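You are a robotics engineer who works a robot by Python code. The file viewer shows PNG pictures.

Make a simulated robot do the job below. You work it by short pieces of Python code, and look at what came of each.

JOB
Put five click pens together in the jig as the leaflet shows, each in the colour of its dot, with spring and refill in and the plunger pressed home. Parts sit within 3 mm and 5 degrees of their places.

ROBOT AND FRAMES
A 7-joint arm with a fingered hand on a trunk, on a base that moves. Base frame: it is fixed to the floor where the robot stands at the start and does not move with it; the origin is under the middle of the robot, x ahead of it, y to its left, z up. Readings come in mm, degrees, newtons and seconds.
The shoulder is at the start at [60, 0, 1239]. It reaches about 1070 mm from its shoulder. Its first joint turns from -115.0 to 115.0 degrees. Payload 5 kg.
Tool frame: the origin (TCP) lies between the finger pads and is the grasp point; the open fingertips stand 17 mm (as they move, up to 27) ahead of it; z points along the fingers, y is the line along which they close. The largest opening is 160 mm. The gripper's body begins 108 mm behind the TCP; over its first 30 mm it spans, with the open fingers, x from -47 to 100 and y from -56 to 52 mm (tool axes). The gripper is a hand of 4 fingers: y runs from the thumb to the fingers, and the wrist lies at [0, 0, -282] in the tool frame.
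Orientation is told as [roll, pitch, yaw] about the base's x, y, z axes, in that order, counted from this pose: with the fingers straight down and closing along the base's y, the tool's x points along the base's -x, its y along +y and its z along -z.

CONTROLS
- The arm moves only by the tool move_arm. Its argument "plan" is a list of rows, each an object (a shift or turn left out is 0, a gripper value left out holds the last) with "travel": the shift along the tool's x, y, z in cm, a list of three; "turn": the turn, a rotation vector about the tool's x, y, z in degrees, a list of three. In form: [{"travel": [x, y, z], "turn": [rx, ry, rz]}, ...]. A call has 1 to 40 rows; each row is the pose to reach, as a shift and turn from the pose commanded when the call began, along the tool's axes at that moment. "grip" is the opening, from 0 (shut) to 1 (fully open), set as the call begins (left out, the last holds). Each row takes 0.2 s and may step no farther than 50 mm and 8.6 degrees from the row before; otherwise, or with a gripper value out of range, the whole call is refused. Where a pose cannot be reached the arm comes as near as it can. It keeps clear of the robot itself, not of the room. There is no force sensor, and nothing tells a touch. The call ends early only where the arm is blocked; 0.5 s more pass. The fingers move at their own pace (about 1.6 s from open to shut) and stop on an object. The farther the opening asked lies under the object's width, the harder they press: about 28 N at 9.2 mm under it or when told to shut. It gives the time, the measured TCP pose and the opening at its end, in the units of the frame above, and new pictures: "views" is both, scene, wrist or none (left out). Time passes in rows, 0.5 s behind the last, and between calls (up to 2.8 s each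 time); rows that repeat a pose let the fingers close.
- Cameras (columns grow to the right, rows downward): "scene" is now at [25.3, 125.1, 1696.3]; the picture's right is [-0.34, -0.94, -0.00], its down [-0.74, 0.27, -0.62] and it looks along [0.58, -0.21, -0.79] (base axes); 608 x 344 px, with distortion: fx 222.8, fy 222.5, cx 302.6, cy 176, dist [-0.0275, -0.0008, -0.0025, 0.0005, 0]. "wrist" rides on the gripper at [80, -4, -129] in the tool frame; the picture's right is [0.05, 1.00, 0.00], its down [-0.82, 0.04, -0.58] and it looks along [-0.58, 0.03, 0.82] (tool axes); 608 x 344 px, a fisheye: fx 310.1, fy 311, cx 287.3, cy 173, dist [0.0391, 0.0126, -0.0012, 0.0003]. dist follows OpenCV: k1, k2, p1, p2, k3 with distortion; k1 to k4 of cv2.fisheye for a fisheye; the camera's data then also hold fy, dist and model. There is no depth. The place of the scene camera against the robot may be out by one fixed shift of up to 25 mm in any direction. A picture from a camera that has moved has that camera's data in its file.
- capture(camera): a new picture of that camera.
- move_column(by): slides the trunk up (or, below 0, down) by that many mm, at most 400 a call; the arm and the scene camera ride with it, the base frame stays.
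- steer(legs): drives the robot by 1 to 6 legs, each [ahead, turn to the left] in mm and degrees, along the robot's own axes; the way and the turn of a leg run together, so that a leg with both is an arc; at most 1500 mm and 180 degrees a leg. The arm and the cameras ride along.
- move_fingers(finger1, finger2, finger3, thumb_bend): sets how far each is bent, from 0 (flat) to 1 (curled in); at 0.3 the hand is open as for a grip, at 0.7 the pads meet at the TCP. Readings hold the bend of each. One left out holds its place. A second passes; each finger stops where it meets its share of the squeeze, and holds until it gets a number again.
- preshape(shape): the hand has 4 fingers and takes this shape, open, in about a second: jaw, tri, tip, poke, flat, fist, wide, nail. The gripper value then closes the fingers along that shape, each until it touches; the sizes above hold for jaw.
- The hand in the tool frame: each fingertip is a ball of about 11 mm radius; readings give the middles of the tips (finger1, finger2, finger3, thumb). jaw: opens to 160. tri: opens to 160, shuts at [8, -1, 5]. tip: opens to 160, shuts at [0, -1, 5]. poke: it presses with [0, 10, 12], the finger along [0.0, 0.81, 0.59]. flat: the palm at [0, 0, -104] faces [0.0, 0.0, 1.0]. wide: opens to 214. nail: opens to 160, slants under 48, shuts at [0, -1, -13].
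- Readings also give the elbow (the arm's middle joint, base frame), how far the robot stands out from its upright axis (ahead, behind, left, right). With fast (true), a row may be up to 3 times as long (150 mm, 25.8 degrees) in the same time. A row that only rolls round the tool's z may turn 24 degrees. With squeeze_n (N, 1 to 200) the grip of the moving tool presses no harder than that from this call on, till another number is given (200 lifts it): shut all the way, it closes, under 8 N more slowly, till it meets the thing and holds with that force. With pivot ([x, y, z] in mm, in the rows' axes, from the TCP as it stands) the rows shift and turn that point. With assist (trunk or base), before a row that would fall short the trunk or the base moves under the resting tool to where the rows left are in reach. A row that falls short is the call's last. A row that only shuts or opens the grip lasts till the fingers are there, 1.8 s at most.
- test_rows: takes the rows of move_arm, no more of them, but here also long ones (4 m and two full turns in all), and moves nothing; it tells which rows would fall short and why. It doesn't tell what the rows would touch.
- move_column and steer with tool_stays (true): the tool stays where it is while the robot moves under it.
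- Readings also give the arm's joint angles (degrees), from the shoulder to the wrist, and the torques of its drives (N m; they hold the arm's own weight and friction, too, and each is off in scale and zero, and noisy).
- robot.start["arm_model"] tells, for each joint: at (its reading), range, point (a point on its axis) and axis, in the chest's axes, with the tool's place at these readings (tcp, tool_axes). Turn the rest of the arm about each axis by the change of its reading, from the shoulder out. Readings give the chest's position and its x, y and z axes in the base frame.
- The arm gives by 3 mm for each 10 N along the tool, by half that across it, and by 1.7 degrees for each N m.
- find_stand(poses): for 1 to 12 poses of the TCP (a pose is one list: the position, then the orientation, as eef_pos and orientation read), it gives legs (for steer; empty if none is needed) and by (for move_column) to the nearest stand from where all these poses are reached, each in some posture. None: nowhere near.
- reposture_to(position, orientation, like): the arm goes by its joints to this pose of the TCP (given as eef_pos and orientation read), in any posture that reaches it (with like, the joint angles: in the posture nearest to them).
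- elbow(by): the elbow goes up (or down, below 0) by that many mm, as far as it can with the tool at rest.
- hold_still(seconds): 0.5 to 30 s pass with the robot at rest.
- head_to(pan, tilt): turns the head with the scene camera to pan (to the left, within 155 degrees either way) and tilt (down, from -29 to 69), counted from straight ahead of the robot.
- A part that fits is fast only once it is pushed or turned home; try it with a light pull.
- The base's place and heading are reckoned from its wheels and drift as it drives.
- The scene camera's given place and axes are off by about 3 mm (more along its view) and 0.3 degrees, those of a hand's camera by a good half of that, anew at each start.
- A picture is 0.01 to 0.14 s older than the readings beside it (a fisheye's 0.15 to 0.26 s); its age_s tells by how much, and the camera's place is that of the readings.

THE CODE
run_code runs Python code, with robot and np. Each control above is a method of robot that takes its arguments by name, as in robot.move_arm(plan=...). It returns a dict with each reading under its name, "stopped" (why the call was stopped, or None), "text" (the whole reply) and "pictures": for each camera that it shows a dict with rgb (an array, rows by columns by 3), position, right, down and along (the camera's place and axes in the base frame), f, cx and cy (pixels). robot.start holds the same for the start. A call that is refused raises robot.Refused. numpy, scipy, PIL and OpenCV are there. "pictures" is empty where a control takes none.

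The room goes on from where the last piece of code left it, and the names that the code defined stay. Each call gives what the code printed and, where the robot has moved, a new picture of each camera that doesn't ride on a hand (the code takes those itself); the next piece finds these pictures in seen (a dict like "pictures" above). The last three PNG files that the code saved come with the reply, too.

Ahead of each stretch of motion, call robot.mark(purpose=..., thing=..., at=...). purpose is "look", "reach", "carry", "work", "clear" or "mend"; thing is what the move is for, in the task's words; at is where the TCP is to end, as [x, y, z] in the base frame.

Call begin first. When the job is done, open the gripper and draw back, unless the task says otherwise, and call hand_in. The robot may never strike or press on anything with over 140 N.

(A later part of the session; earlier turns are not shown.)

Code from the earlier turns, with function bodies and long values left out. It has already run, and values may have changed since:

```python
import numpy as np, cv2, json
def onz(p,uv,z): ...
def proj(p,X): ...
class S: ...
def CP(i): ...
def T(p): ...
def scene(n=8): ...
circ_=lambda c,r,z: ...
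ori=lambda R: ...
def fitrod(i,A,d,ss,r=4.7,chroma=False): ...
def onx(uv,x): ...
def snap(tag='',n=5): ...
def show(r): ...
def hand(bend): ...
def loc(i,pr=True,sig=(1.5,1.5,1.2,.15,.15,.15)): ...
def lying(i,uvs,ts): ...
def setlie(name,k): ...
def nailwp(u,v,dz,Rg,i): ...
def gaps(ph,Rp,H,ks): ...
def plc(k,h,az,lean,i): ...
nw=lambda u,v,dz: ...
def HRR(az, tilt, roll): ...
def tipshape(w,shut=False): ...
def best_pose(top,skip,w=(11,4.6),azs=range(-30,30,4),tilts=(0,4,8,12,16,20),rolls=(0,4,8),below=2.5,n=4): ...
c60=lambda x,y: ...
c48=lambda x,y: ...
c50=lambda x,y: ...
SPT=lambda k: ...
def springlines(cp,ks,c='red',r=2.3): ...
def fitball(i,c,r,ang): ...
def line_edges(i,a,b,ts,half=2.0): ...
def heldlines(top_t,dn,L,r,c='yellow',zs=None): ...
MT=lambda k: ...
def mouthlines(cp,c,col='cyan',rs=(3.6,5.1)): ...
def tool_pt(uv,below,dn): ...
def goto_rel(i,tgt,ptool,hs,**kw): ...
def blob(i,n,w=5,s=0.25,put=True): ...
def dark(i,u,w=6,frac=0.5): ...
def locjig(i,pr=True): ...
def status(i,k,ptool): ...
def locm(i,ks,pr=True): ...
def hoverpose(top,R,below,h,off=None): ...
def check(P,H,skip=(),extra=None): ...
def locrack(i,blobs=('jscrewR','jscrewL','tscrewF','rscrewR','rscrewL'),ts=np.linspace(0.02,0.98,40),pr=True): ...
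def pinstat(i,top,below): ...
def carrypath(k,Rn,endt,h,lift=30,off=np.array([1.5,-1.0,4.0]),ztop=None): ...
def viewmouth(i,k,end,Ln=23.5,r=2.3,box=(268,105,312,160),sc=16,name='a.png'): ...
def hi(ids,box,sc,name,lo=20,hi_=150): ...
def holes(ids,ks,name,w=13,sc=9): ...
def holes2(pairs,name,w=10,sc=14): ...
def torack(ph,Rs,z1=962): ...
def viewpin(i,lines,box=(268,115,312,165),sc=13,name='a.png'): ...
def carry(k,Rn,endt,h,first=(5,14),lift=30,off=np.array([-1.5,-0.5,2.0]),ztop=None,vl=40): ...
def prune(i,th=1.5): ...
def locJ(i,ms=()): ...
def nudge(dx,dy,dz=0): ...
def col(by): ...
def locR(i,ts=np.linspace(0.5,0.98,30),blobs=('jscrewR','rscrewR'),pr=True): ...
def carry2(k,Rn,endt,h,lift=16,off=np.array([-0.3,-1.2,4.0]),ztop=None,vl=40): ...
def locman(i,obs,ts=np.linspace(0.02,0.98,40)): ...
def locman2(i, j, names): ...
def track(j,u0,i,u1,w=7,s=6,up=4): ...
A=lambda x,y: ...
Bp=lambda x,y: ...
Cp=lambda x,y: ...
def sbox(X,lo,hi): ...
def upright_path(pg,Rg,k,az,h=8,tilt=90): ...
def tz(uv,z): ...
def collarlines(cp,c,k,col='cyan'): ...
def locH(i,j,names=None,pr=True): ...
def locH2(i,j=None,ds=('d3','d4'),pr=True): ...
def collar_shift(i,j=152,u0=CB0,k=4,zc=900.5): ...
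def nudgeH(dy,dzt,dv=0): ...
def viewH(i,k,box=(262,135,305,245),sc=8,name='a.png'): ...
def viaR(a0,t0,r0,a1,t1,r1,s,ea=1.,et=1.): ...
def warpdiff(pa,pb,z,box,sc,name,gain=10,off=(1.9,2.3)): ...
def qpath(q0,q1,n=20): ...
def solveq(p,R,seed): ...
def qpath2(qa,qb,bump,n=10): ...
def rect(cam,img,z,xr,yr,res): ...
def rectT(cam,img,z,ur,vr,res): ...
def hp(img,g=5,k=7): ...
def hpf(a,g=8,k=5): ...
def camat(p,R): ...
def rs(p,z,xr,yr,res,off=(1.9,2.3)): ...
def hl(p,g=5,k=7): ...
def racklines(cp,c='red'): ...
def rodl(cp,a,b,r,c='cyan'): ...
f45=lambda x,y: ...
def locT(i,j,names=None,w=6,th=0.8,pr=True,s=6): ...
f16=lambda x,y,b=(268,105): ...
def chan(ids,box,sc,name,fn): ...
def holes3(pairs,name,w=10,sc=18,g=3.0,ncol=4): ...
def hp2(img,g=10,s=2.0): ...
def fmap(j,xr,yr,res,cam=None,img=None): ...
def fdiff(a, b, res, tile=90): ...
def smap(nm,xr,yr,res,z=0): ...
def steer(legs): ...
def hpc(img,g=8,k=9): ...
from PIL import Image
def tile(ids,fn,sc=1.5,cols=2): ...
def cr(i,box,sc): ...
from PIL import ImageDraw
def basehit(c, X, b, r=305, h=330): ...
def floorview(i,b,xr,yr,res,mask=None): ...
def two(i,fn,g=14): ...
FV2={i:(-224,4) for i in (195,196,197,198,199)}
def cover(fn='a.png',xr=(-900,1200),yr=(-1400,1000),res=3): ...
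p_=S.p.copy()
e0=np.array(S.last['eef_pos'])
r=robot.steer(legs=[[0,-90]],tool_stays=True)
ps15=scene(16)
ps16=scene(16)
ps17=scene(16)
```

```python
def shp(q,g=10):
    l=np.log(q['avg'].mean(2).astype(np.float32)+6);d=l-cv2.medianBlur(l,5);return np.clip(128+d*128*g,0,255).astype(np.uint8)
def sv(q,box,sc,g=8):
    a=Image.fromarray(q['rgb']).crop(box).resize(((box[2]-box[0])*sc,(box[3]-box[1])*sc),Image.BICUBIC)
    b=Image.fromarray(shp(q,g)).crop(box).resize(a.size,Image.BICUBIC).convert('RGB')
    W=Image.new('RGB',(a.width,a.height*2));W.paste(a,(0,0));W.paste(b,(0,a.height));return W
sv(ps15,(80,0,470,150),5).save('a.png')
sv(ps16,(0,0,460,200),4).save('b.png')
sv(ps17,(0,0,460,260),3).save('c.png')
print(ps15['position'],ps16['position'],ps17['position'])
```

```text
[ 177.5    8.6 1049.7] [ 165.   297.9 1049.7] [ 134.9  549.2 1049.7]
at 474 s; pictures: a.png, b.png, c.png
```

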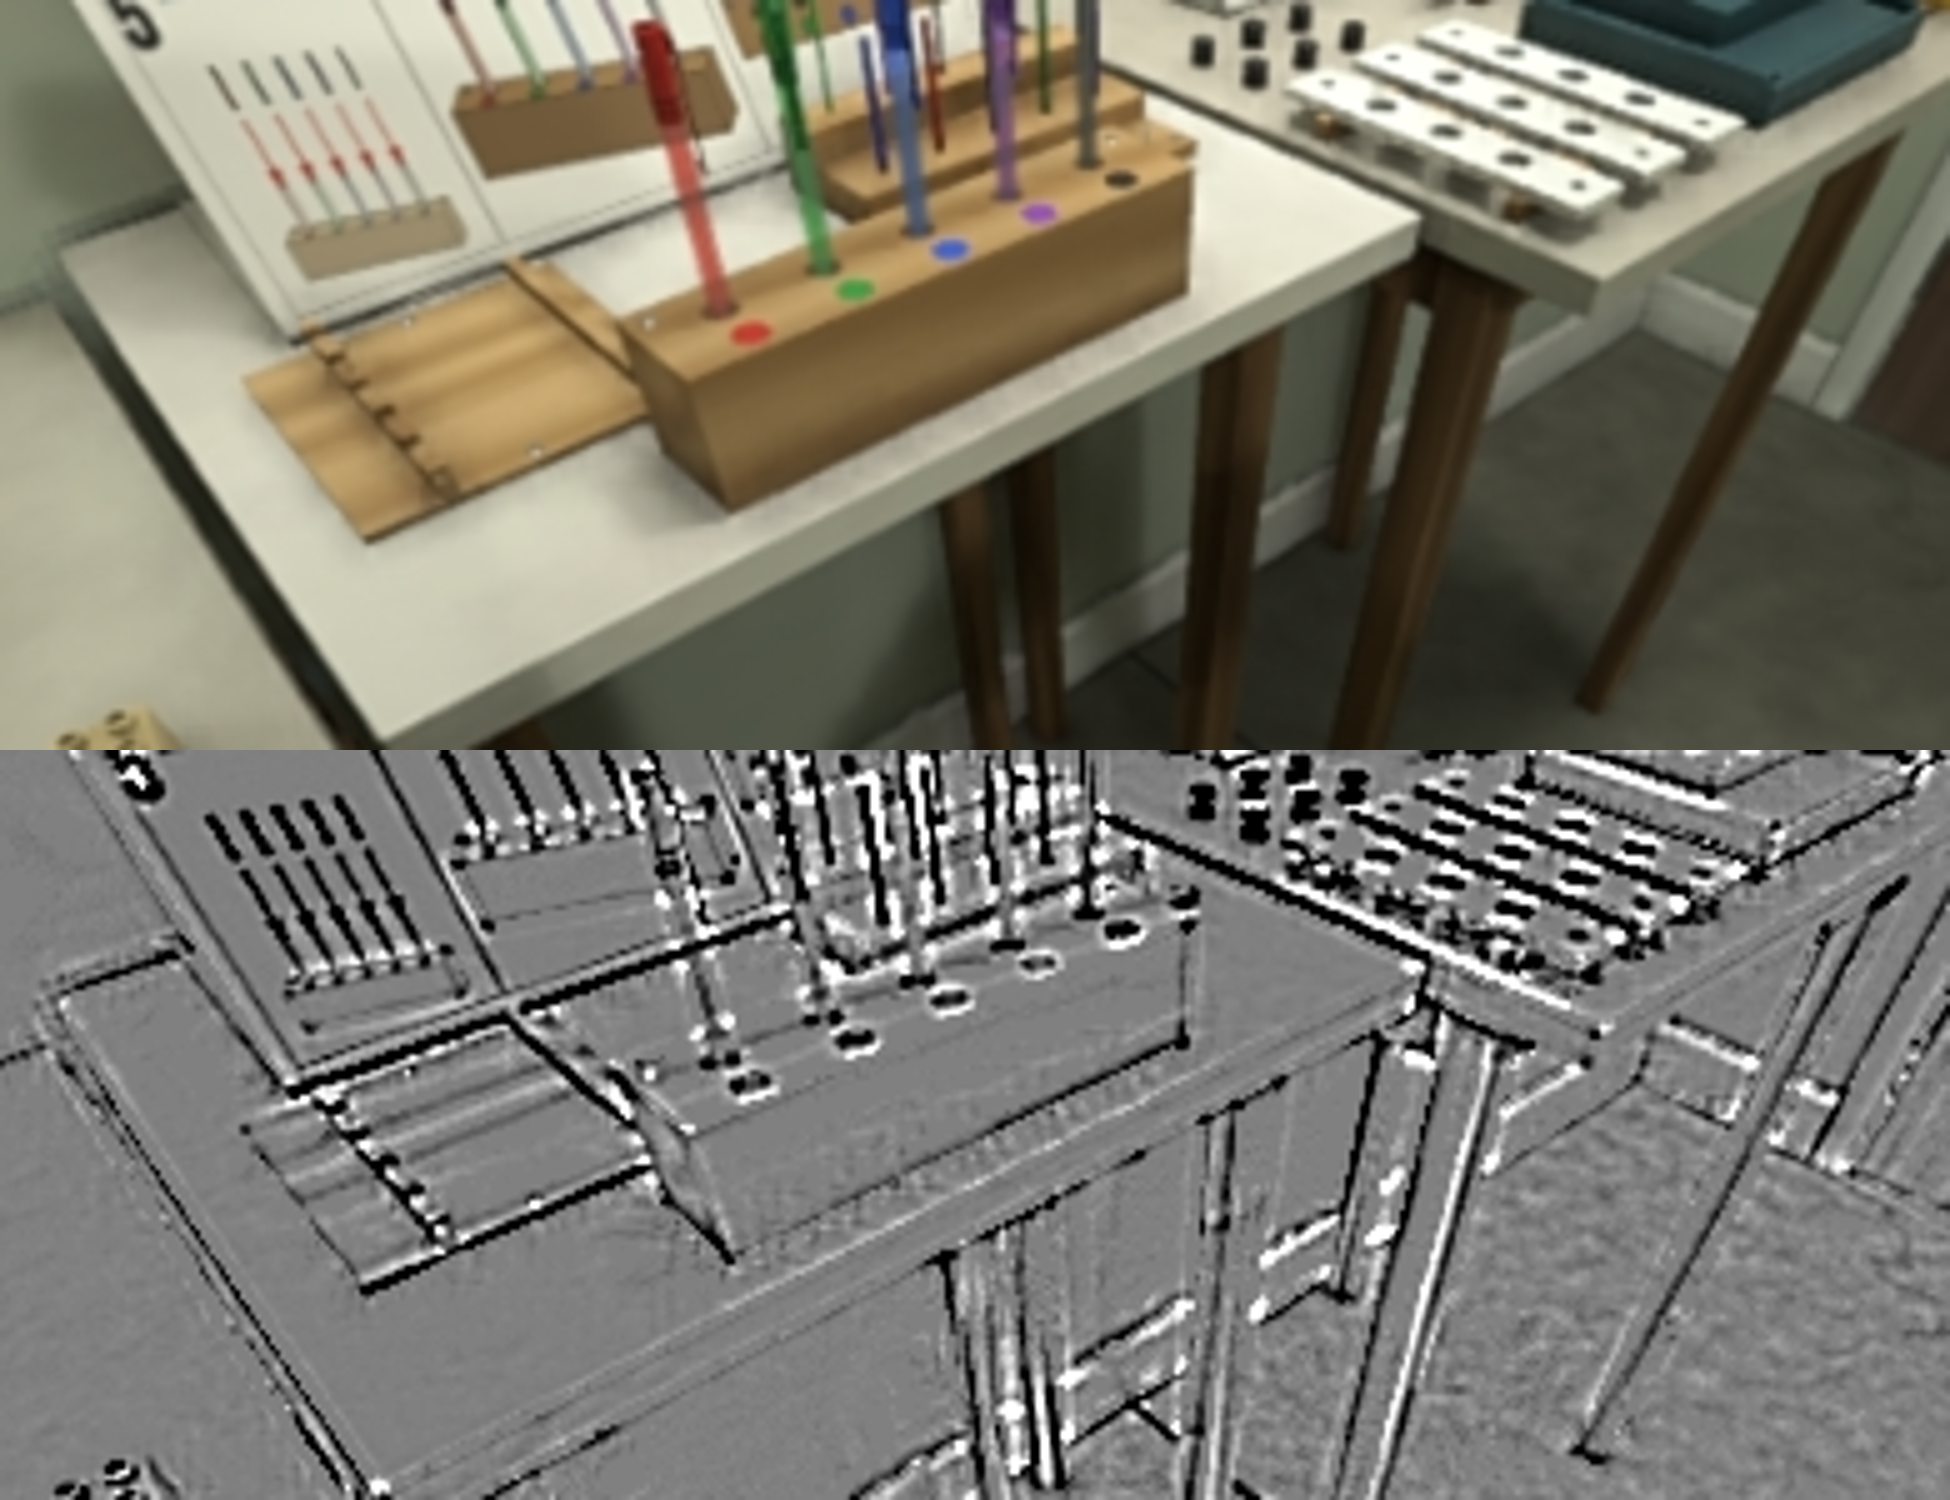

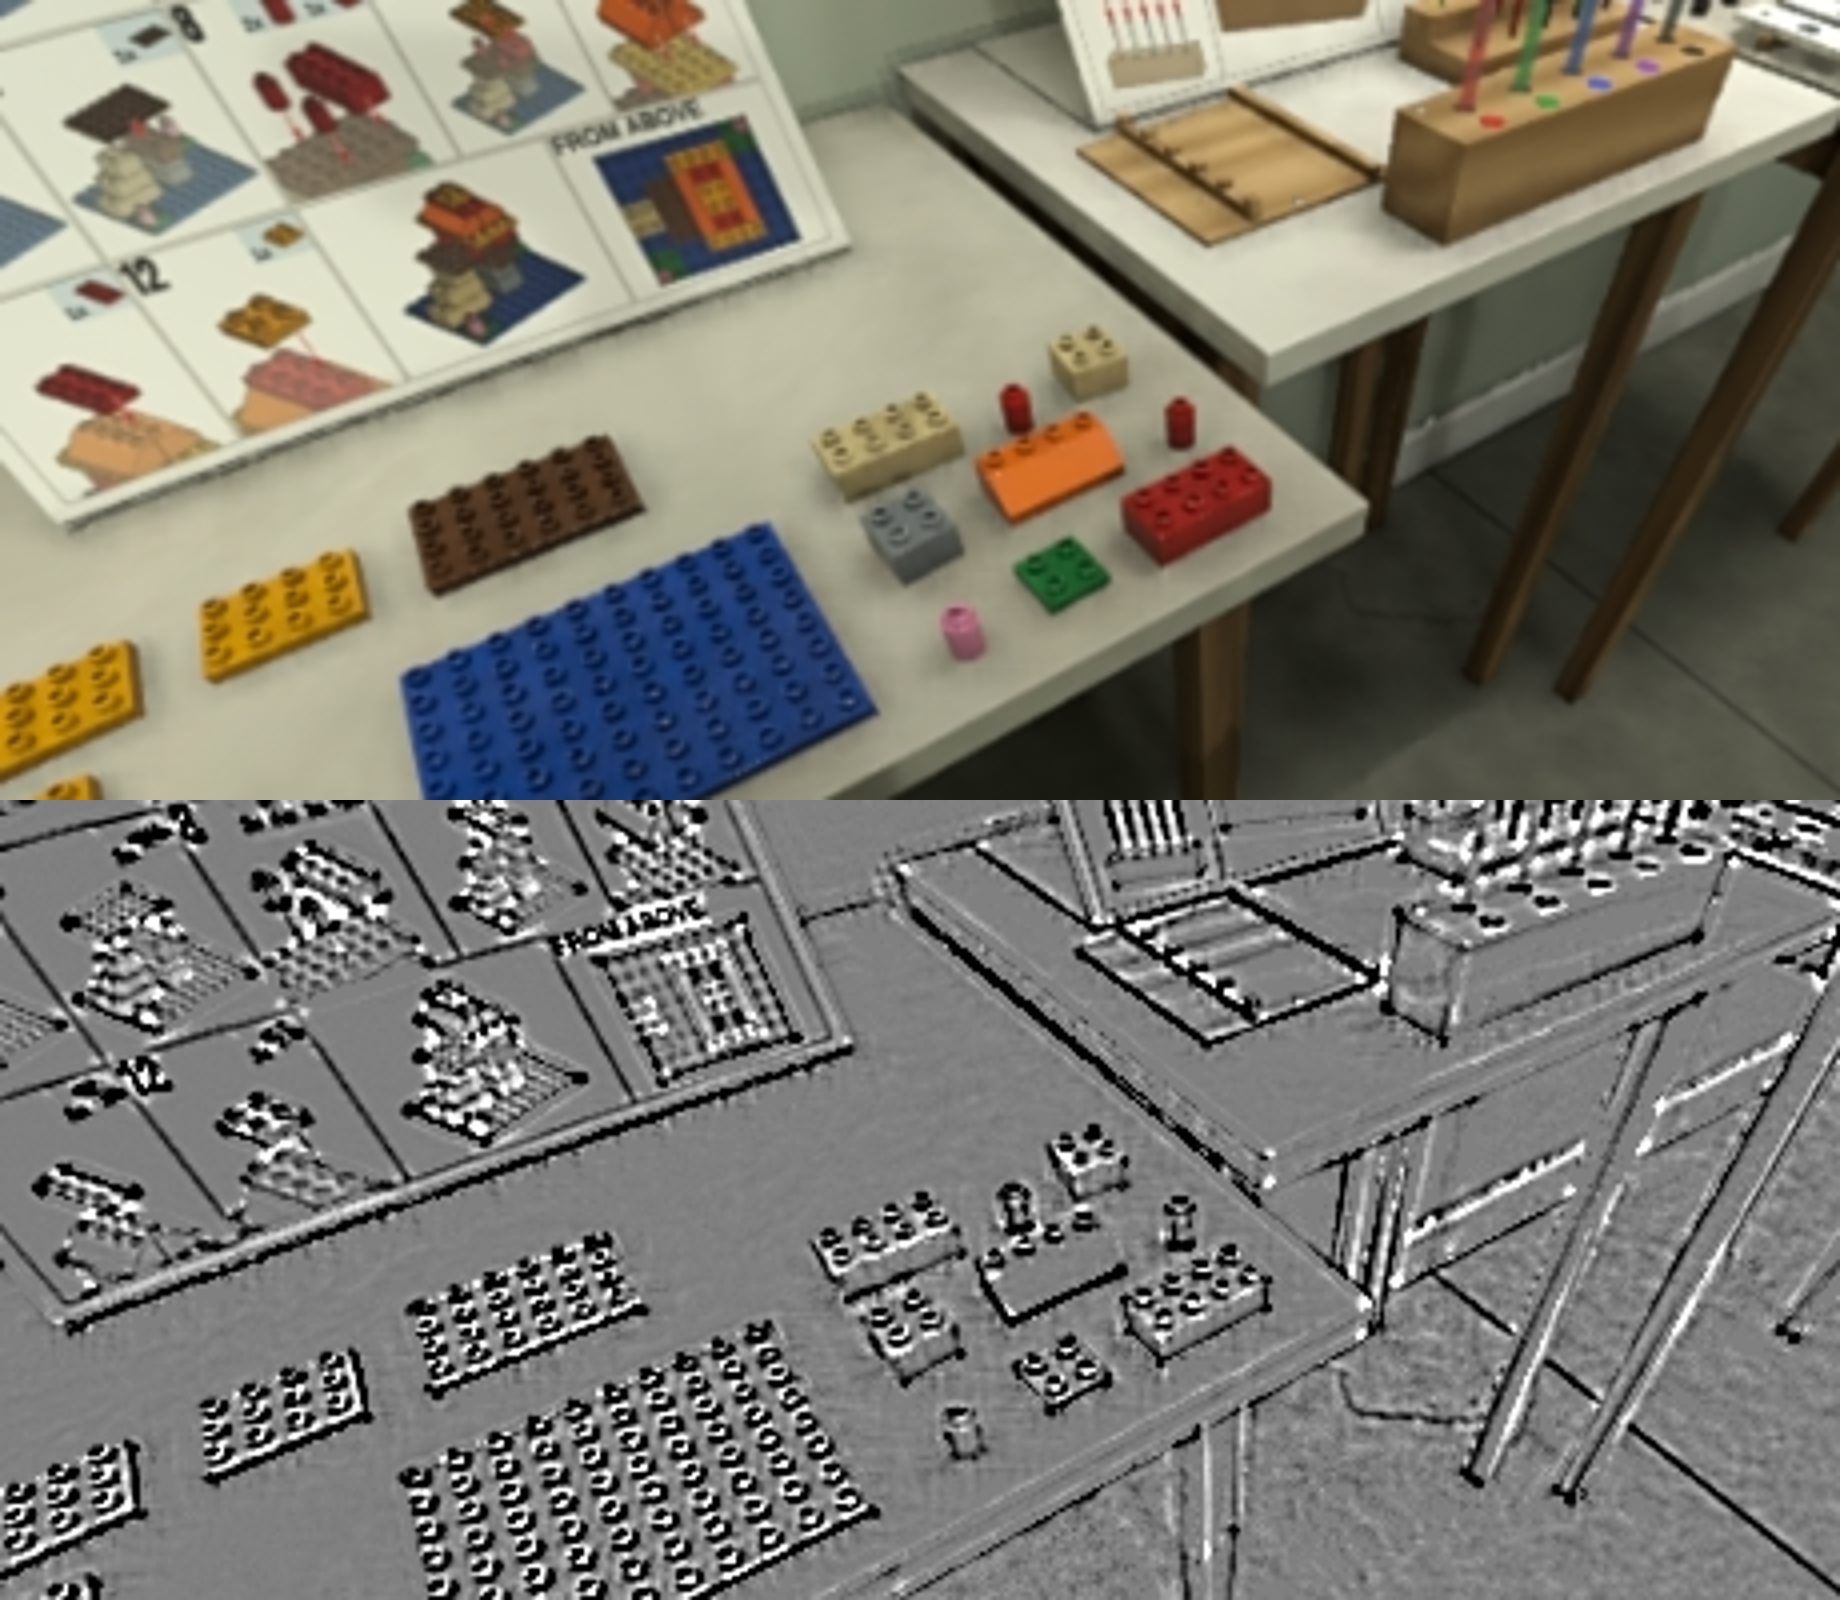

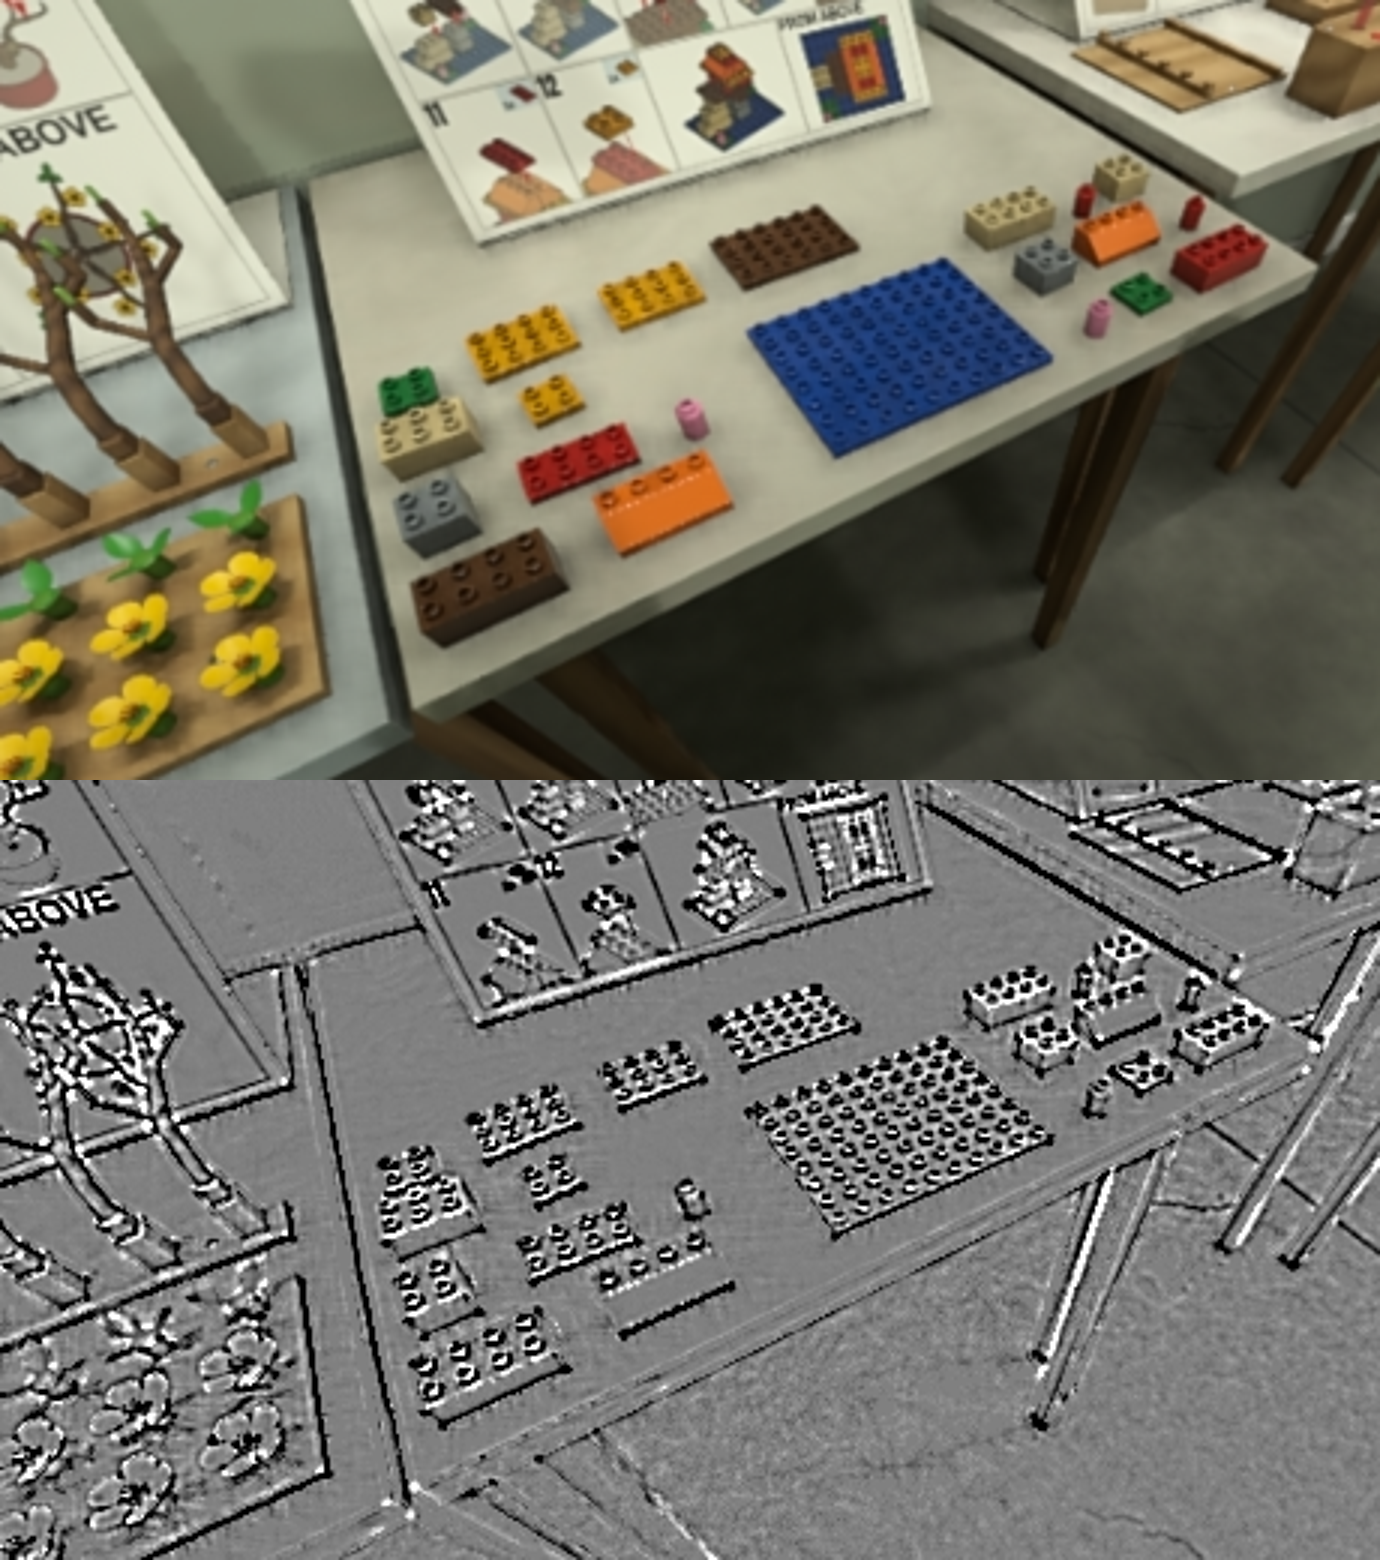

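```python
def szoom(q,box,sc,gain=1.3):
    a=np.clip((q['avg'][box[1]:box[3],box[0]:box[2]]-30)*gain,0,255).astype(np.uint8)
    return Image.fromarray(a).resize((a.shape[1]*sc,a.shape[0]*sc),Image.BICUBIC)
szoom(ps15,(280,5,420,60),13).save('a.png')
tile([176,177],'b.png',sc=1.5)
cover('c.png')
```

```text
at 474 s; pictures: a.png, b.png, c.png
```

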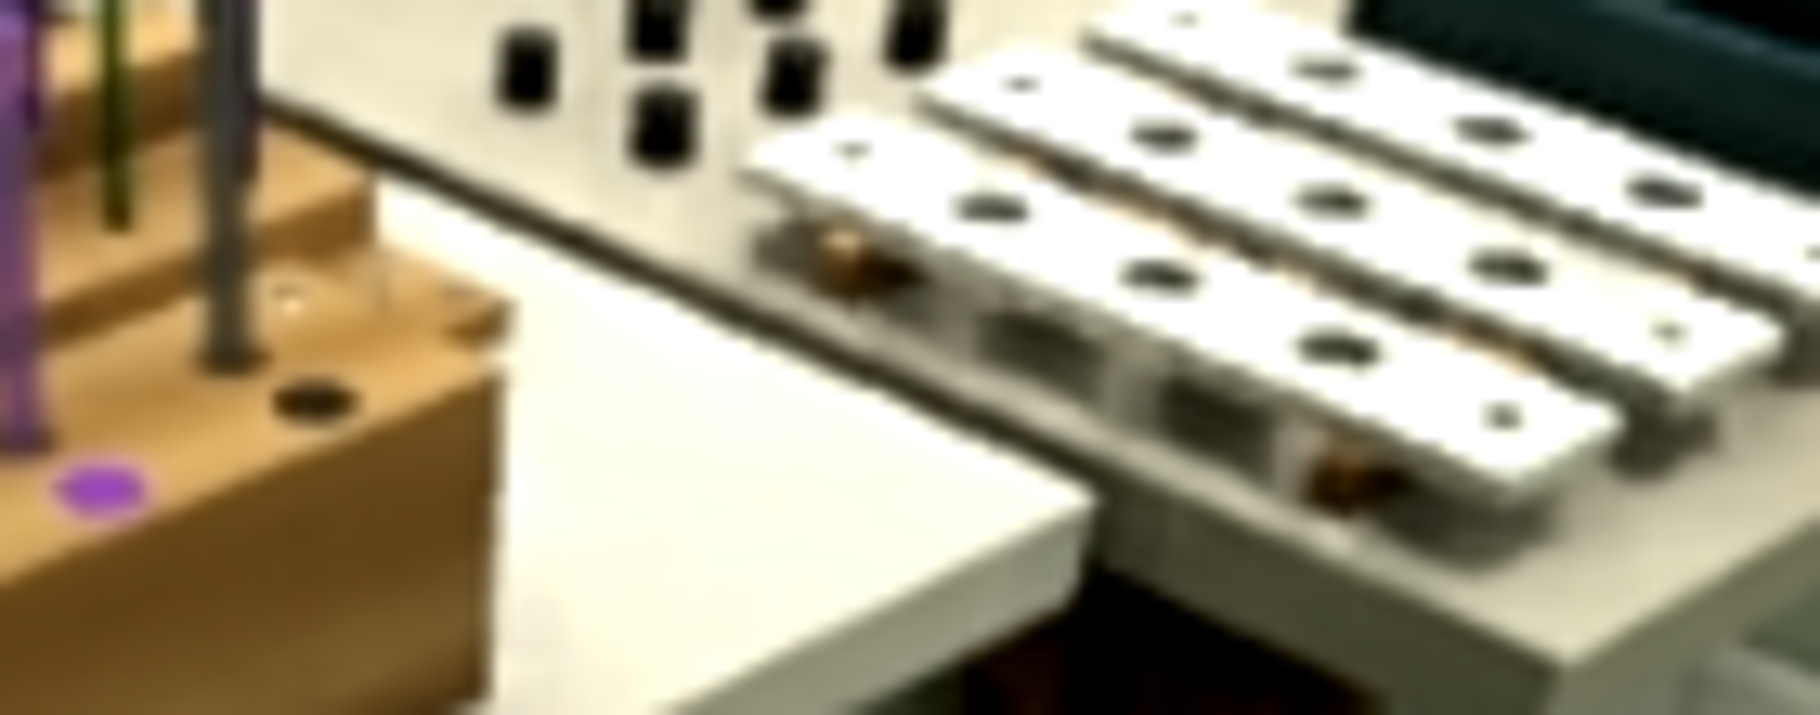

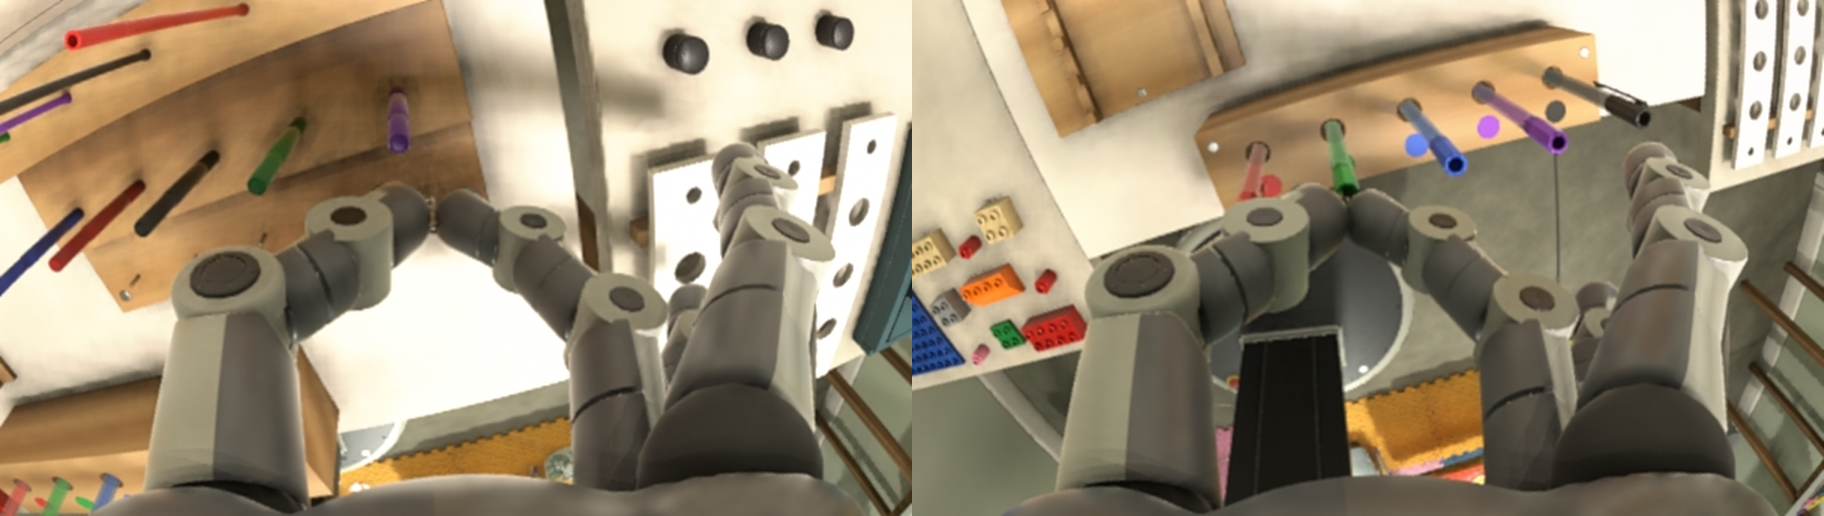

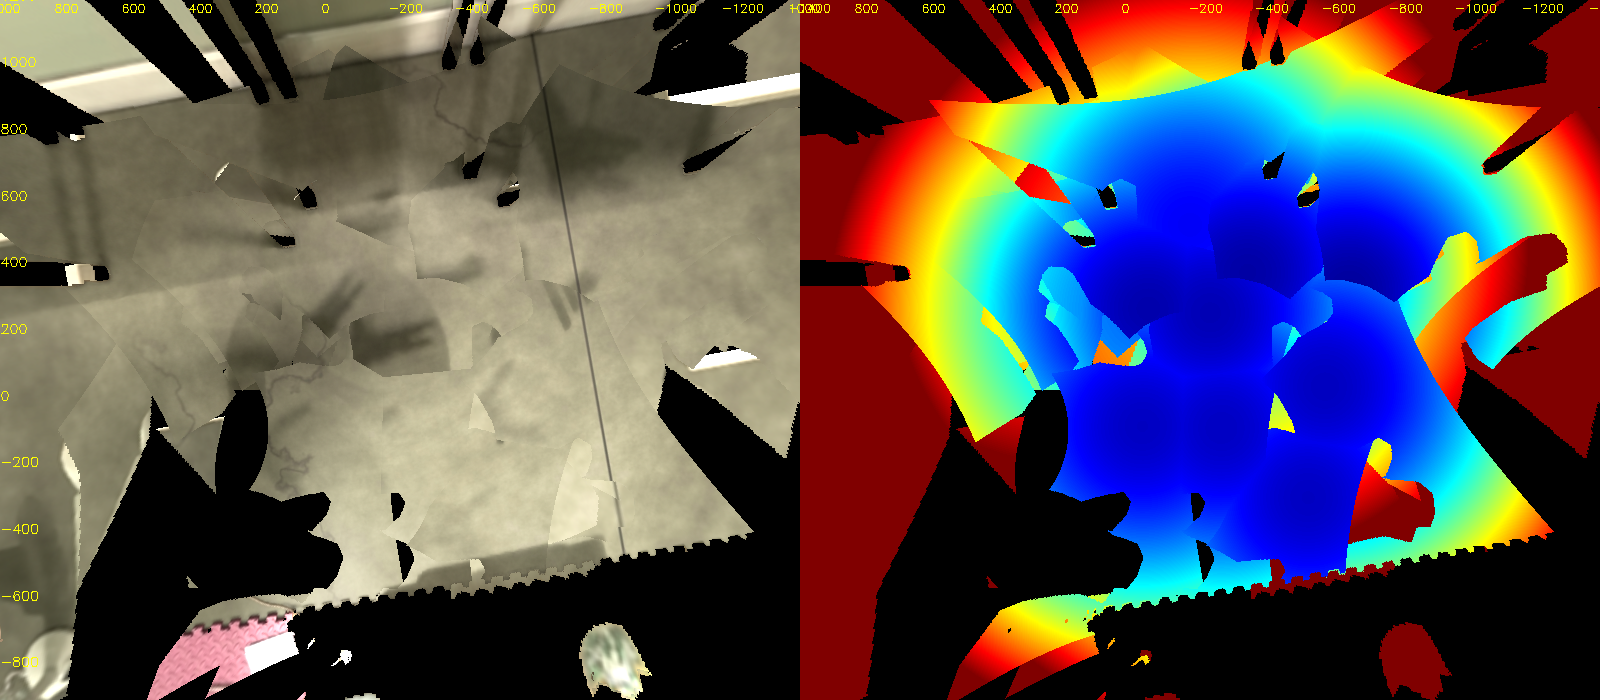

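```python
def crz(i,box,sc,gam=1.0):
    a=S.pics[i]['rgb'][box[1]:box[3],box[0]:box[2]].astype(float);a=(255*(a/255)**gam).astype(np.uint8)
    im=Image.fromarray(a).resize((a.shape[1]*sc,a.shape[0]*sc),Image.BICUBIC);d=ImageDraw.Draw(im)
    for x in range((box[0]+9)//10*10,box[2],10): d.line([((x-box[0]+.5)*sc,0),((x-box[0]+.5)*sc,6)],fill=(255,0,0));d.text(((x-box[0]+.5)*sc+2,6),str(x),fill=(255,0,0))
    for y in range((box[1]+9)//10*10,box[3],10): d.line([(0,(y-box[1]+.5)*sc),(6,(y-box[1]+.5)*sc)],fill=(255,0,0));d.text((8,(y-box[1]+.5)*sc-4),str(y),fill=(255,0,0))
    return im
def hcat(ims,fn=None):
    W=Image.new('RGB',(sum(i.width for i in ims),max(i.height for i in ims)));x=0
    for i in ims: W.paste(i,(x,0));x+=i.width
    if fn: W.save(fn)
    return W
hcat([crz(187,(435,0,590,185),6),crz(193,(435,0,590,185),6)],'a.png')
hcat([crz(167,(445,10,600,185),6),crz(176,(360,60,608,250),4)],'b.png')
```

```text
at 474 s; pictures: a.png, b.png
```

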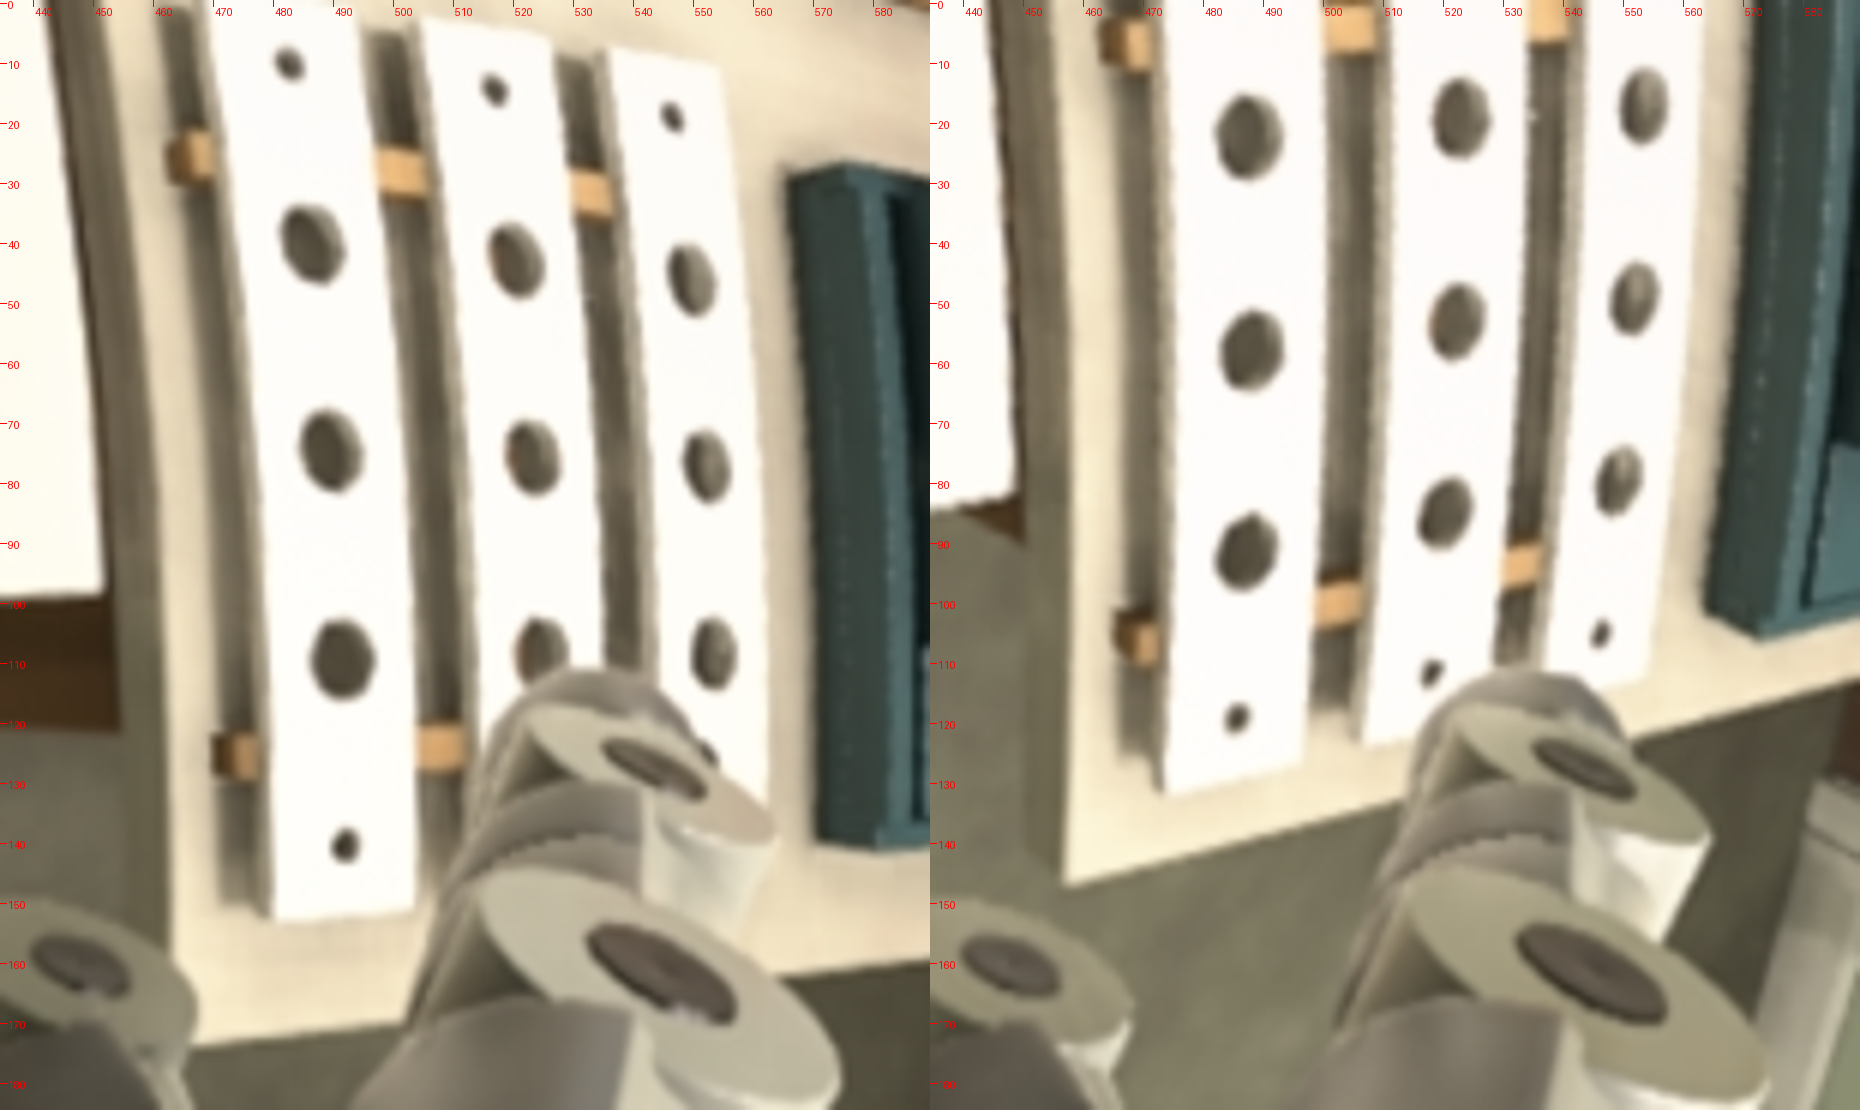

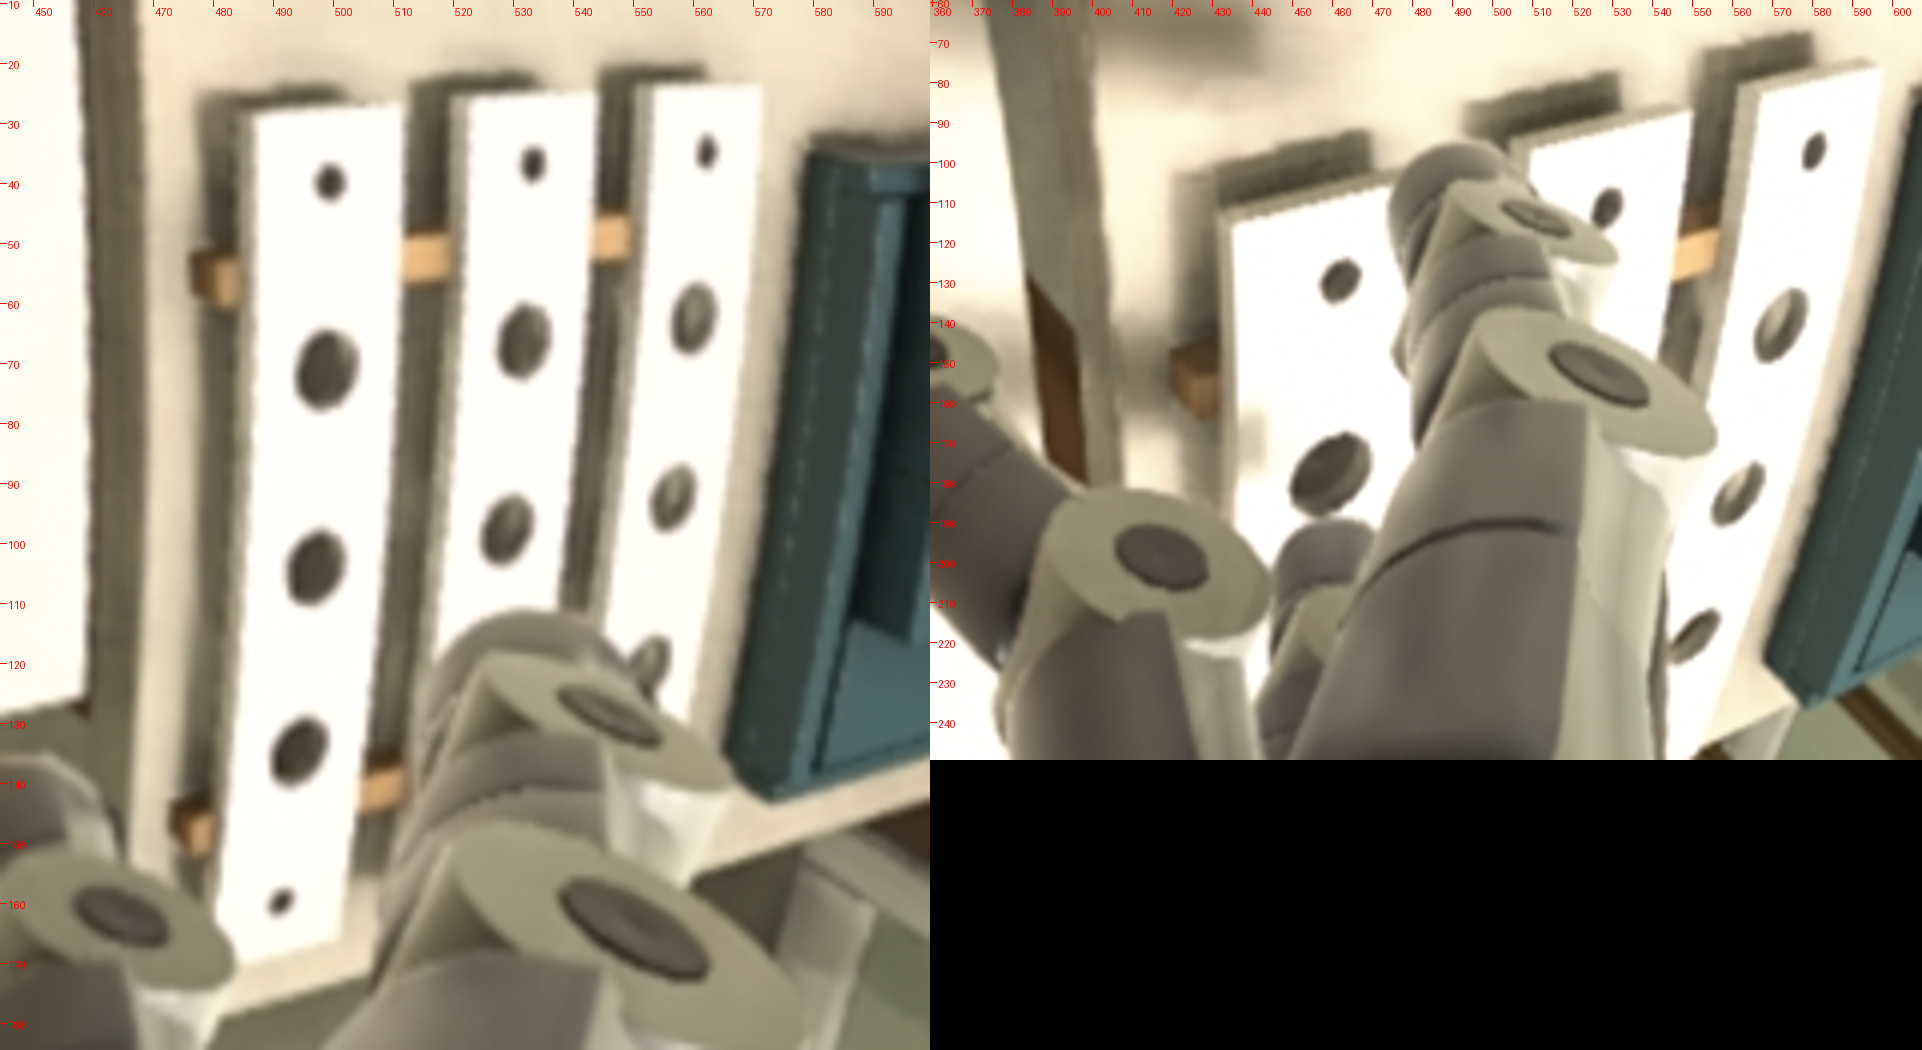

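```python
Xg=onz(CP(193),(535.3,18.5),786)[0];print(T(Xg))
def patch(i,X,r=18,sc=10,lo=40,hi=200):
    c=CP(i);uv=proj(c,X)[0]
    if not(0<uv[0]<608 and 0<uv[1]<344): return None
    x,y=int(round(uv[0])),int(round(uv[1]))
    a=np.pad(S.pics[i]['rgb'],((r,r),(r,r),(0,0)),'edge')[y:y+2*r,x:x+2*r].astype(float)
    im=Image.fromarray(np.clip((a-lo)*255/(hi-lo),0,255).astype(np.uint8)).resize((2*r*sc,2*r*sc),Image.BICUBIC);ImageDraw.Draw(im).text((2,2),f'{i}',fill=(255,0,0));return im
def grid(cells,cols,fn):
    cells=[c for c in cells if c is not None];w,h=cells[0].size
    W=Image.new('RGB',(w*cols,h*((len(cells)+cols-1)//cols)))
    for n,im in enumerate(cells): W.paste(im,((n%cols)*w,(n//cols)*h))
    W.save(fn)
grid([patch(i,Xg) for i in (123,138,139,140,141,167,169,171,175,176,177,182,185,187,193)],5,'a.png')
```

```text
[ 583.36 -700.42  786.  ]
at 474 s; pictures: a.png
```

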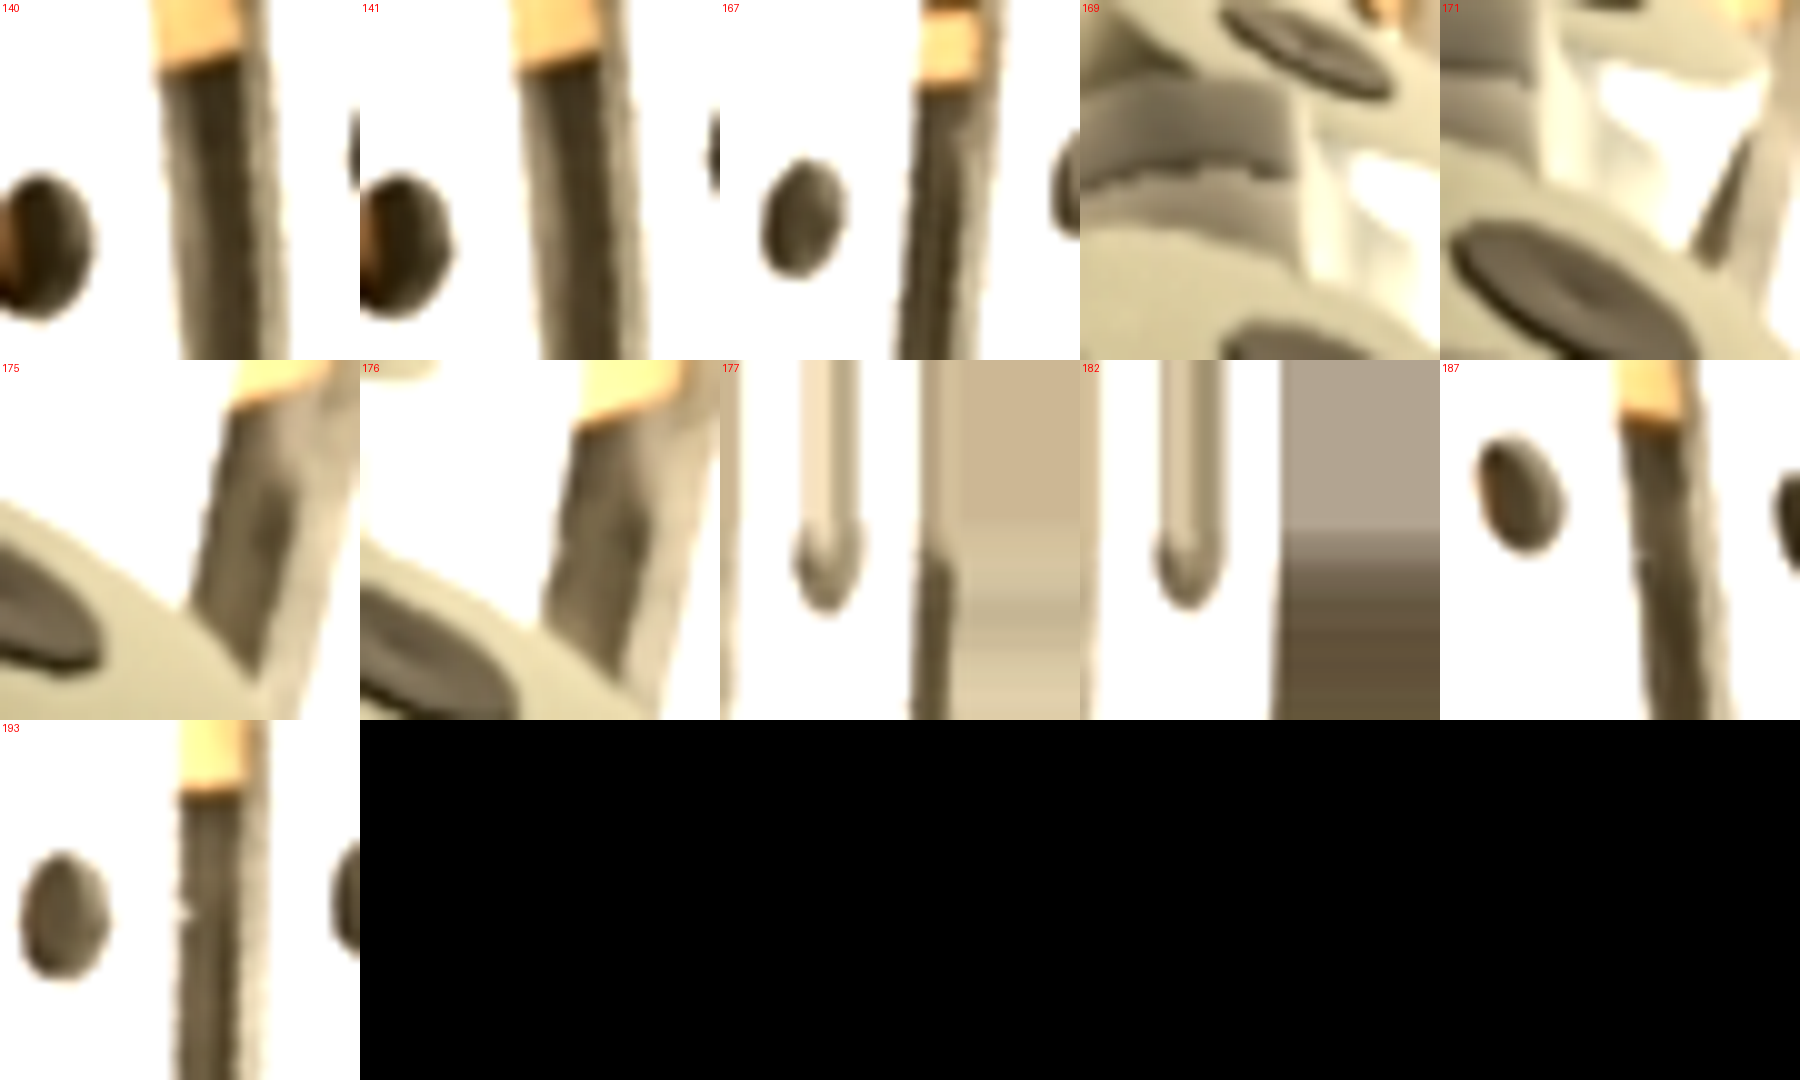

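```python
robot.mark(purpose='mend',thing='lost spring',at=[560,-320,1000])
col(400);col(365)
r=robot.head_to(pan=-20,tilt=58);S.last=r
b=np.array(r['robot x, y, heading']);h=np.radians(b[2]);tgt=np.array([60,-250])
A=np.array([[np.cos(h),-np.sin(h)],[np.sin(h),np.cos(h)-1]]);L,rad=np.linalg.solve(A,tgt-b[:2]);print(L,rad,r['eef_pos'],r['stands out'])
steer([[float(L),0],[float(rad*(-h)),float(-b[2])]])
robot.hold_still(seconds=0.5)
snap('back at table',6)
tile([S.i],'a.png',sc=3,cols=1)
```

```text
t 478.9 stop None T [-81.3   9.  639.4] w 158.9 q [-8.2, 37.8, -15.4, 138.3, -7.7, -21.9, 121.4] chest 997.5
   err [6.4 0.7 2.7] [ 0.2  -0.02 -0.3 ]
t 483.9 stop None T [ -82.     7.7 1003.4] w 158.9 q [-8.1, 37.9, -15.3, 138.3, -7.4, -22.0, 121.1] chest 1362.0
   err [ 5.9 -0.7  1.7] [ 0.2  -0.02 -0.3 ]
723.7505710279324 41.84418992062155 [-81.4, -9.6, 1003.9] [548.0, 302.0, 345.0, 345.0]
t 493.4 stop None T [ 512.1 -410.9 1004.2] w 158.9 q [-8.1, 37.8, -15.2, 138.2, -7.4, -21.8, 121.0] chest 1361.8
   err [4.4 7.2 2.5] [-0.23  0.25 -1.12]
None [  67.9 -268.4    2.6]
pic 204 back at table
at 494 s; pictures: scene, a.png
```

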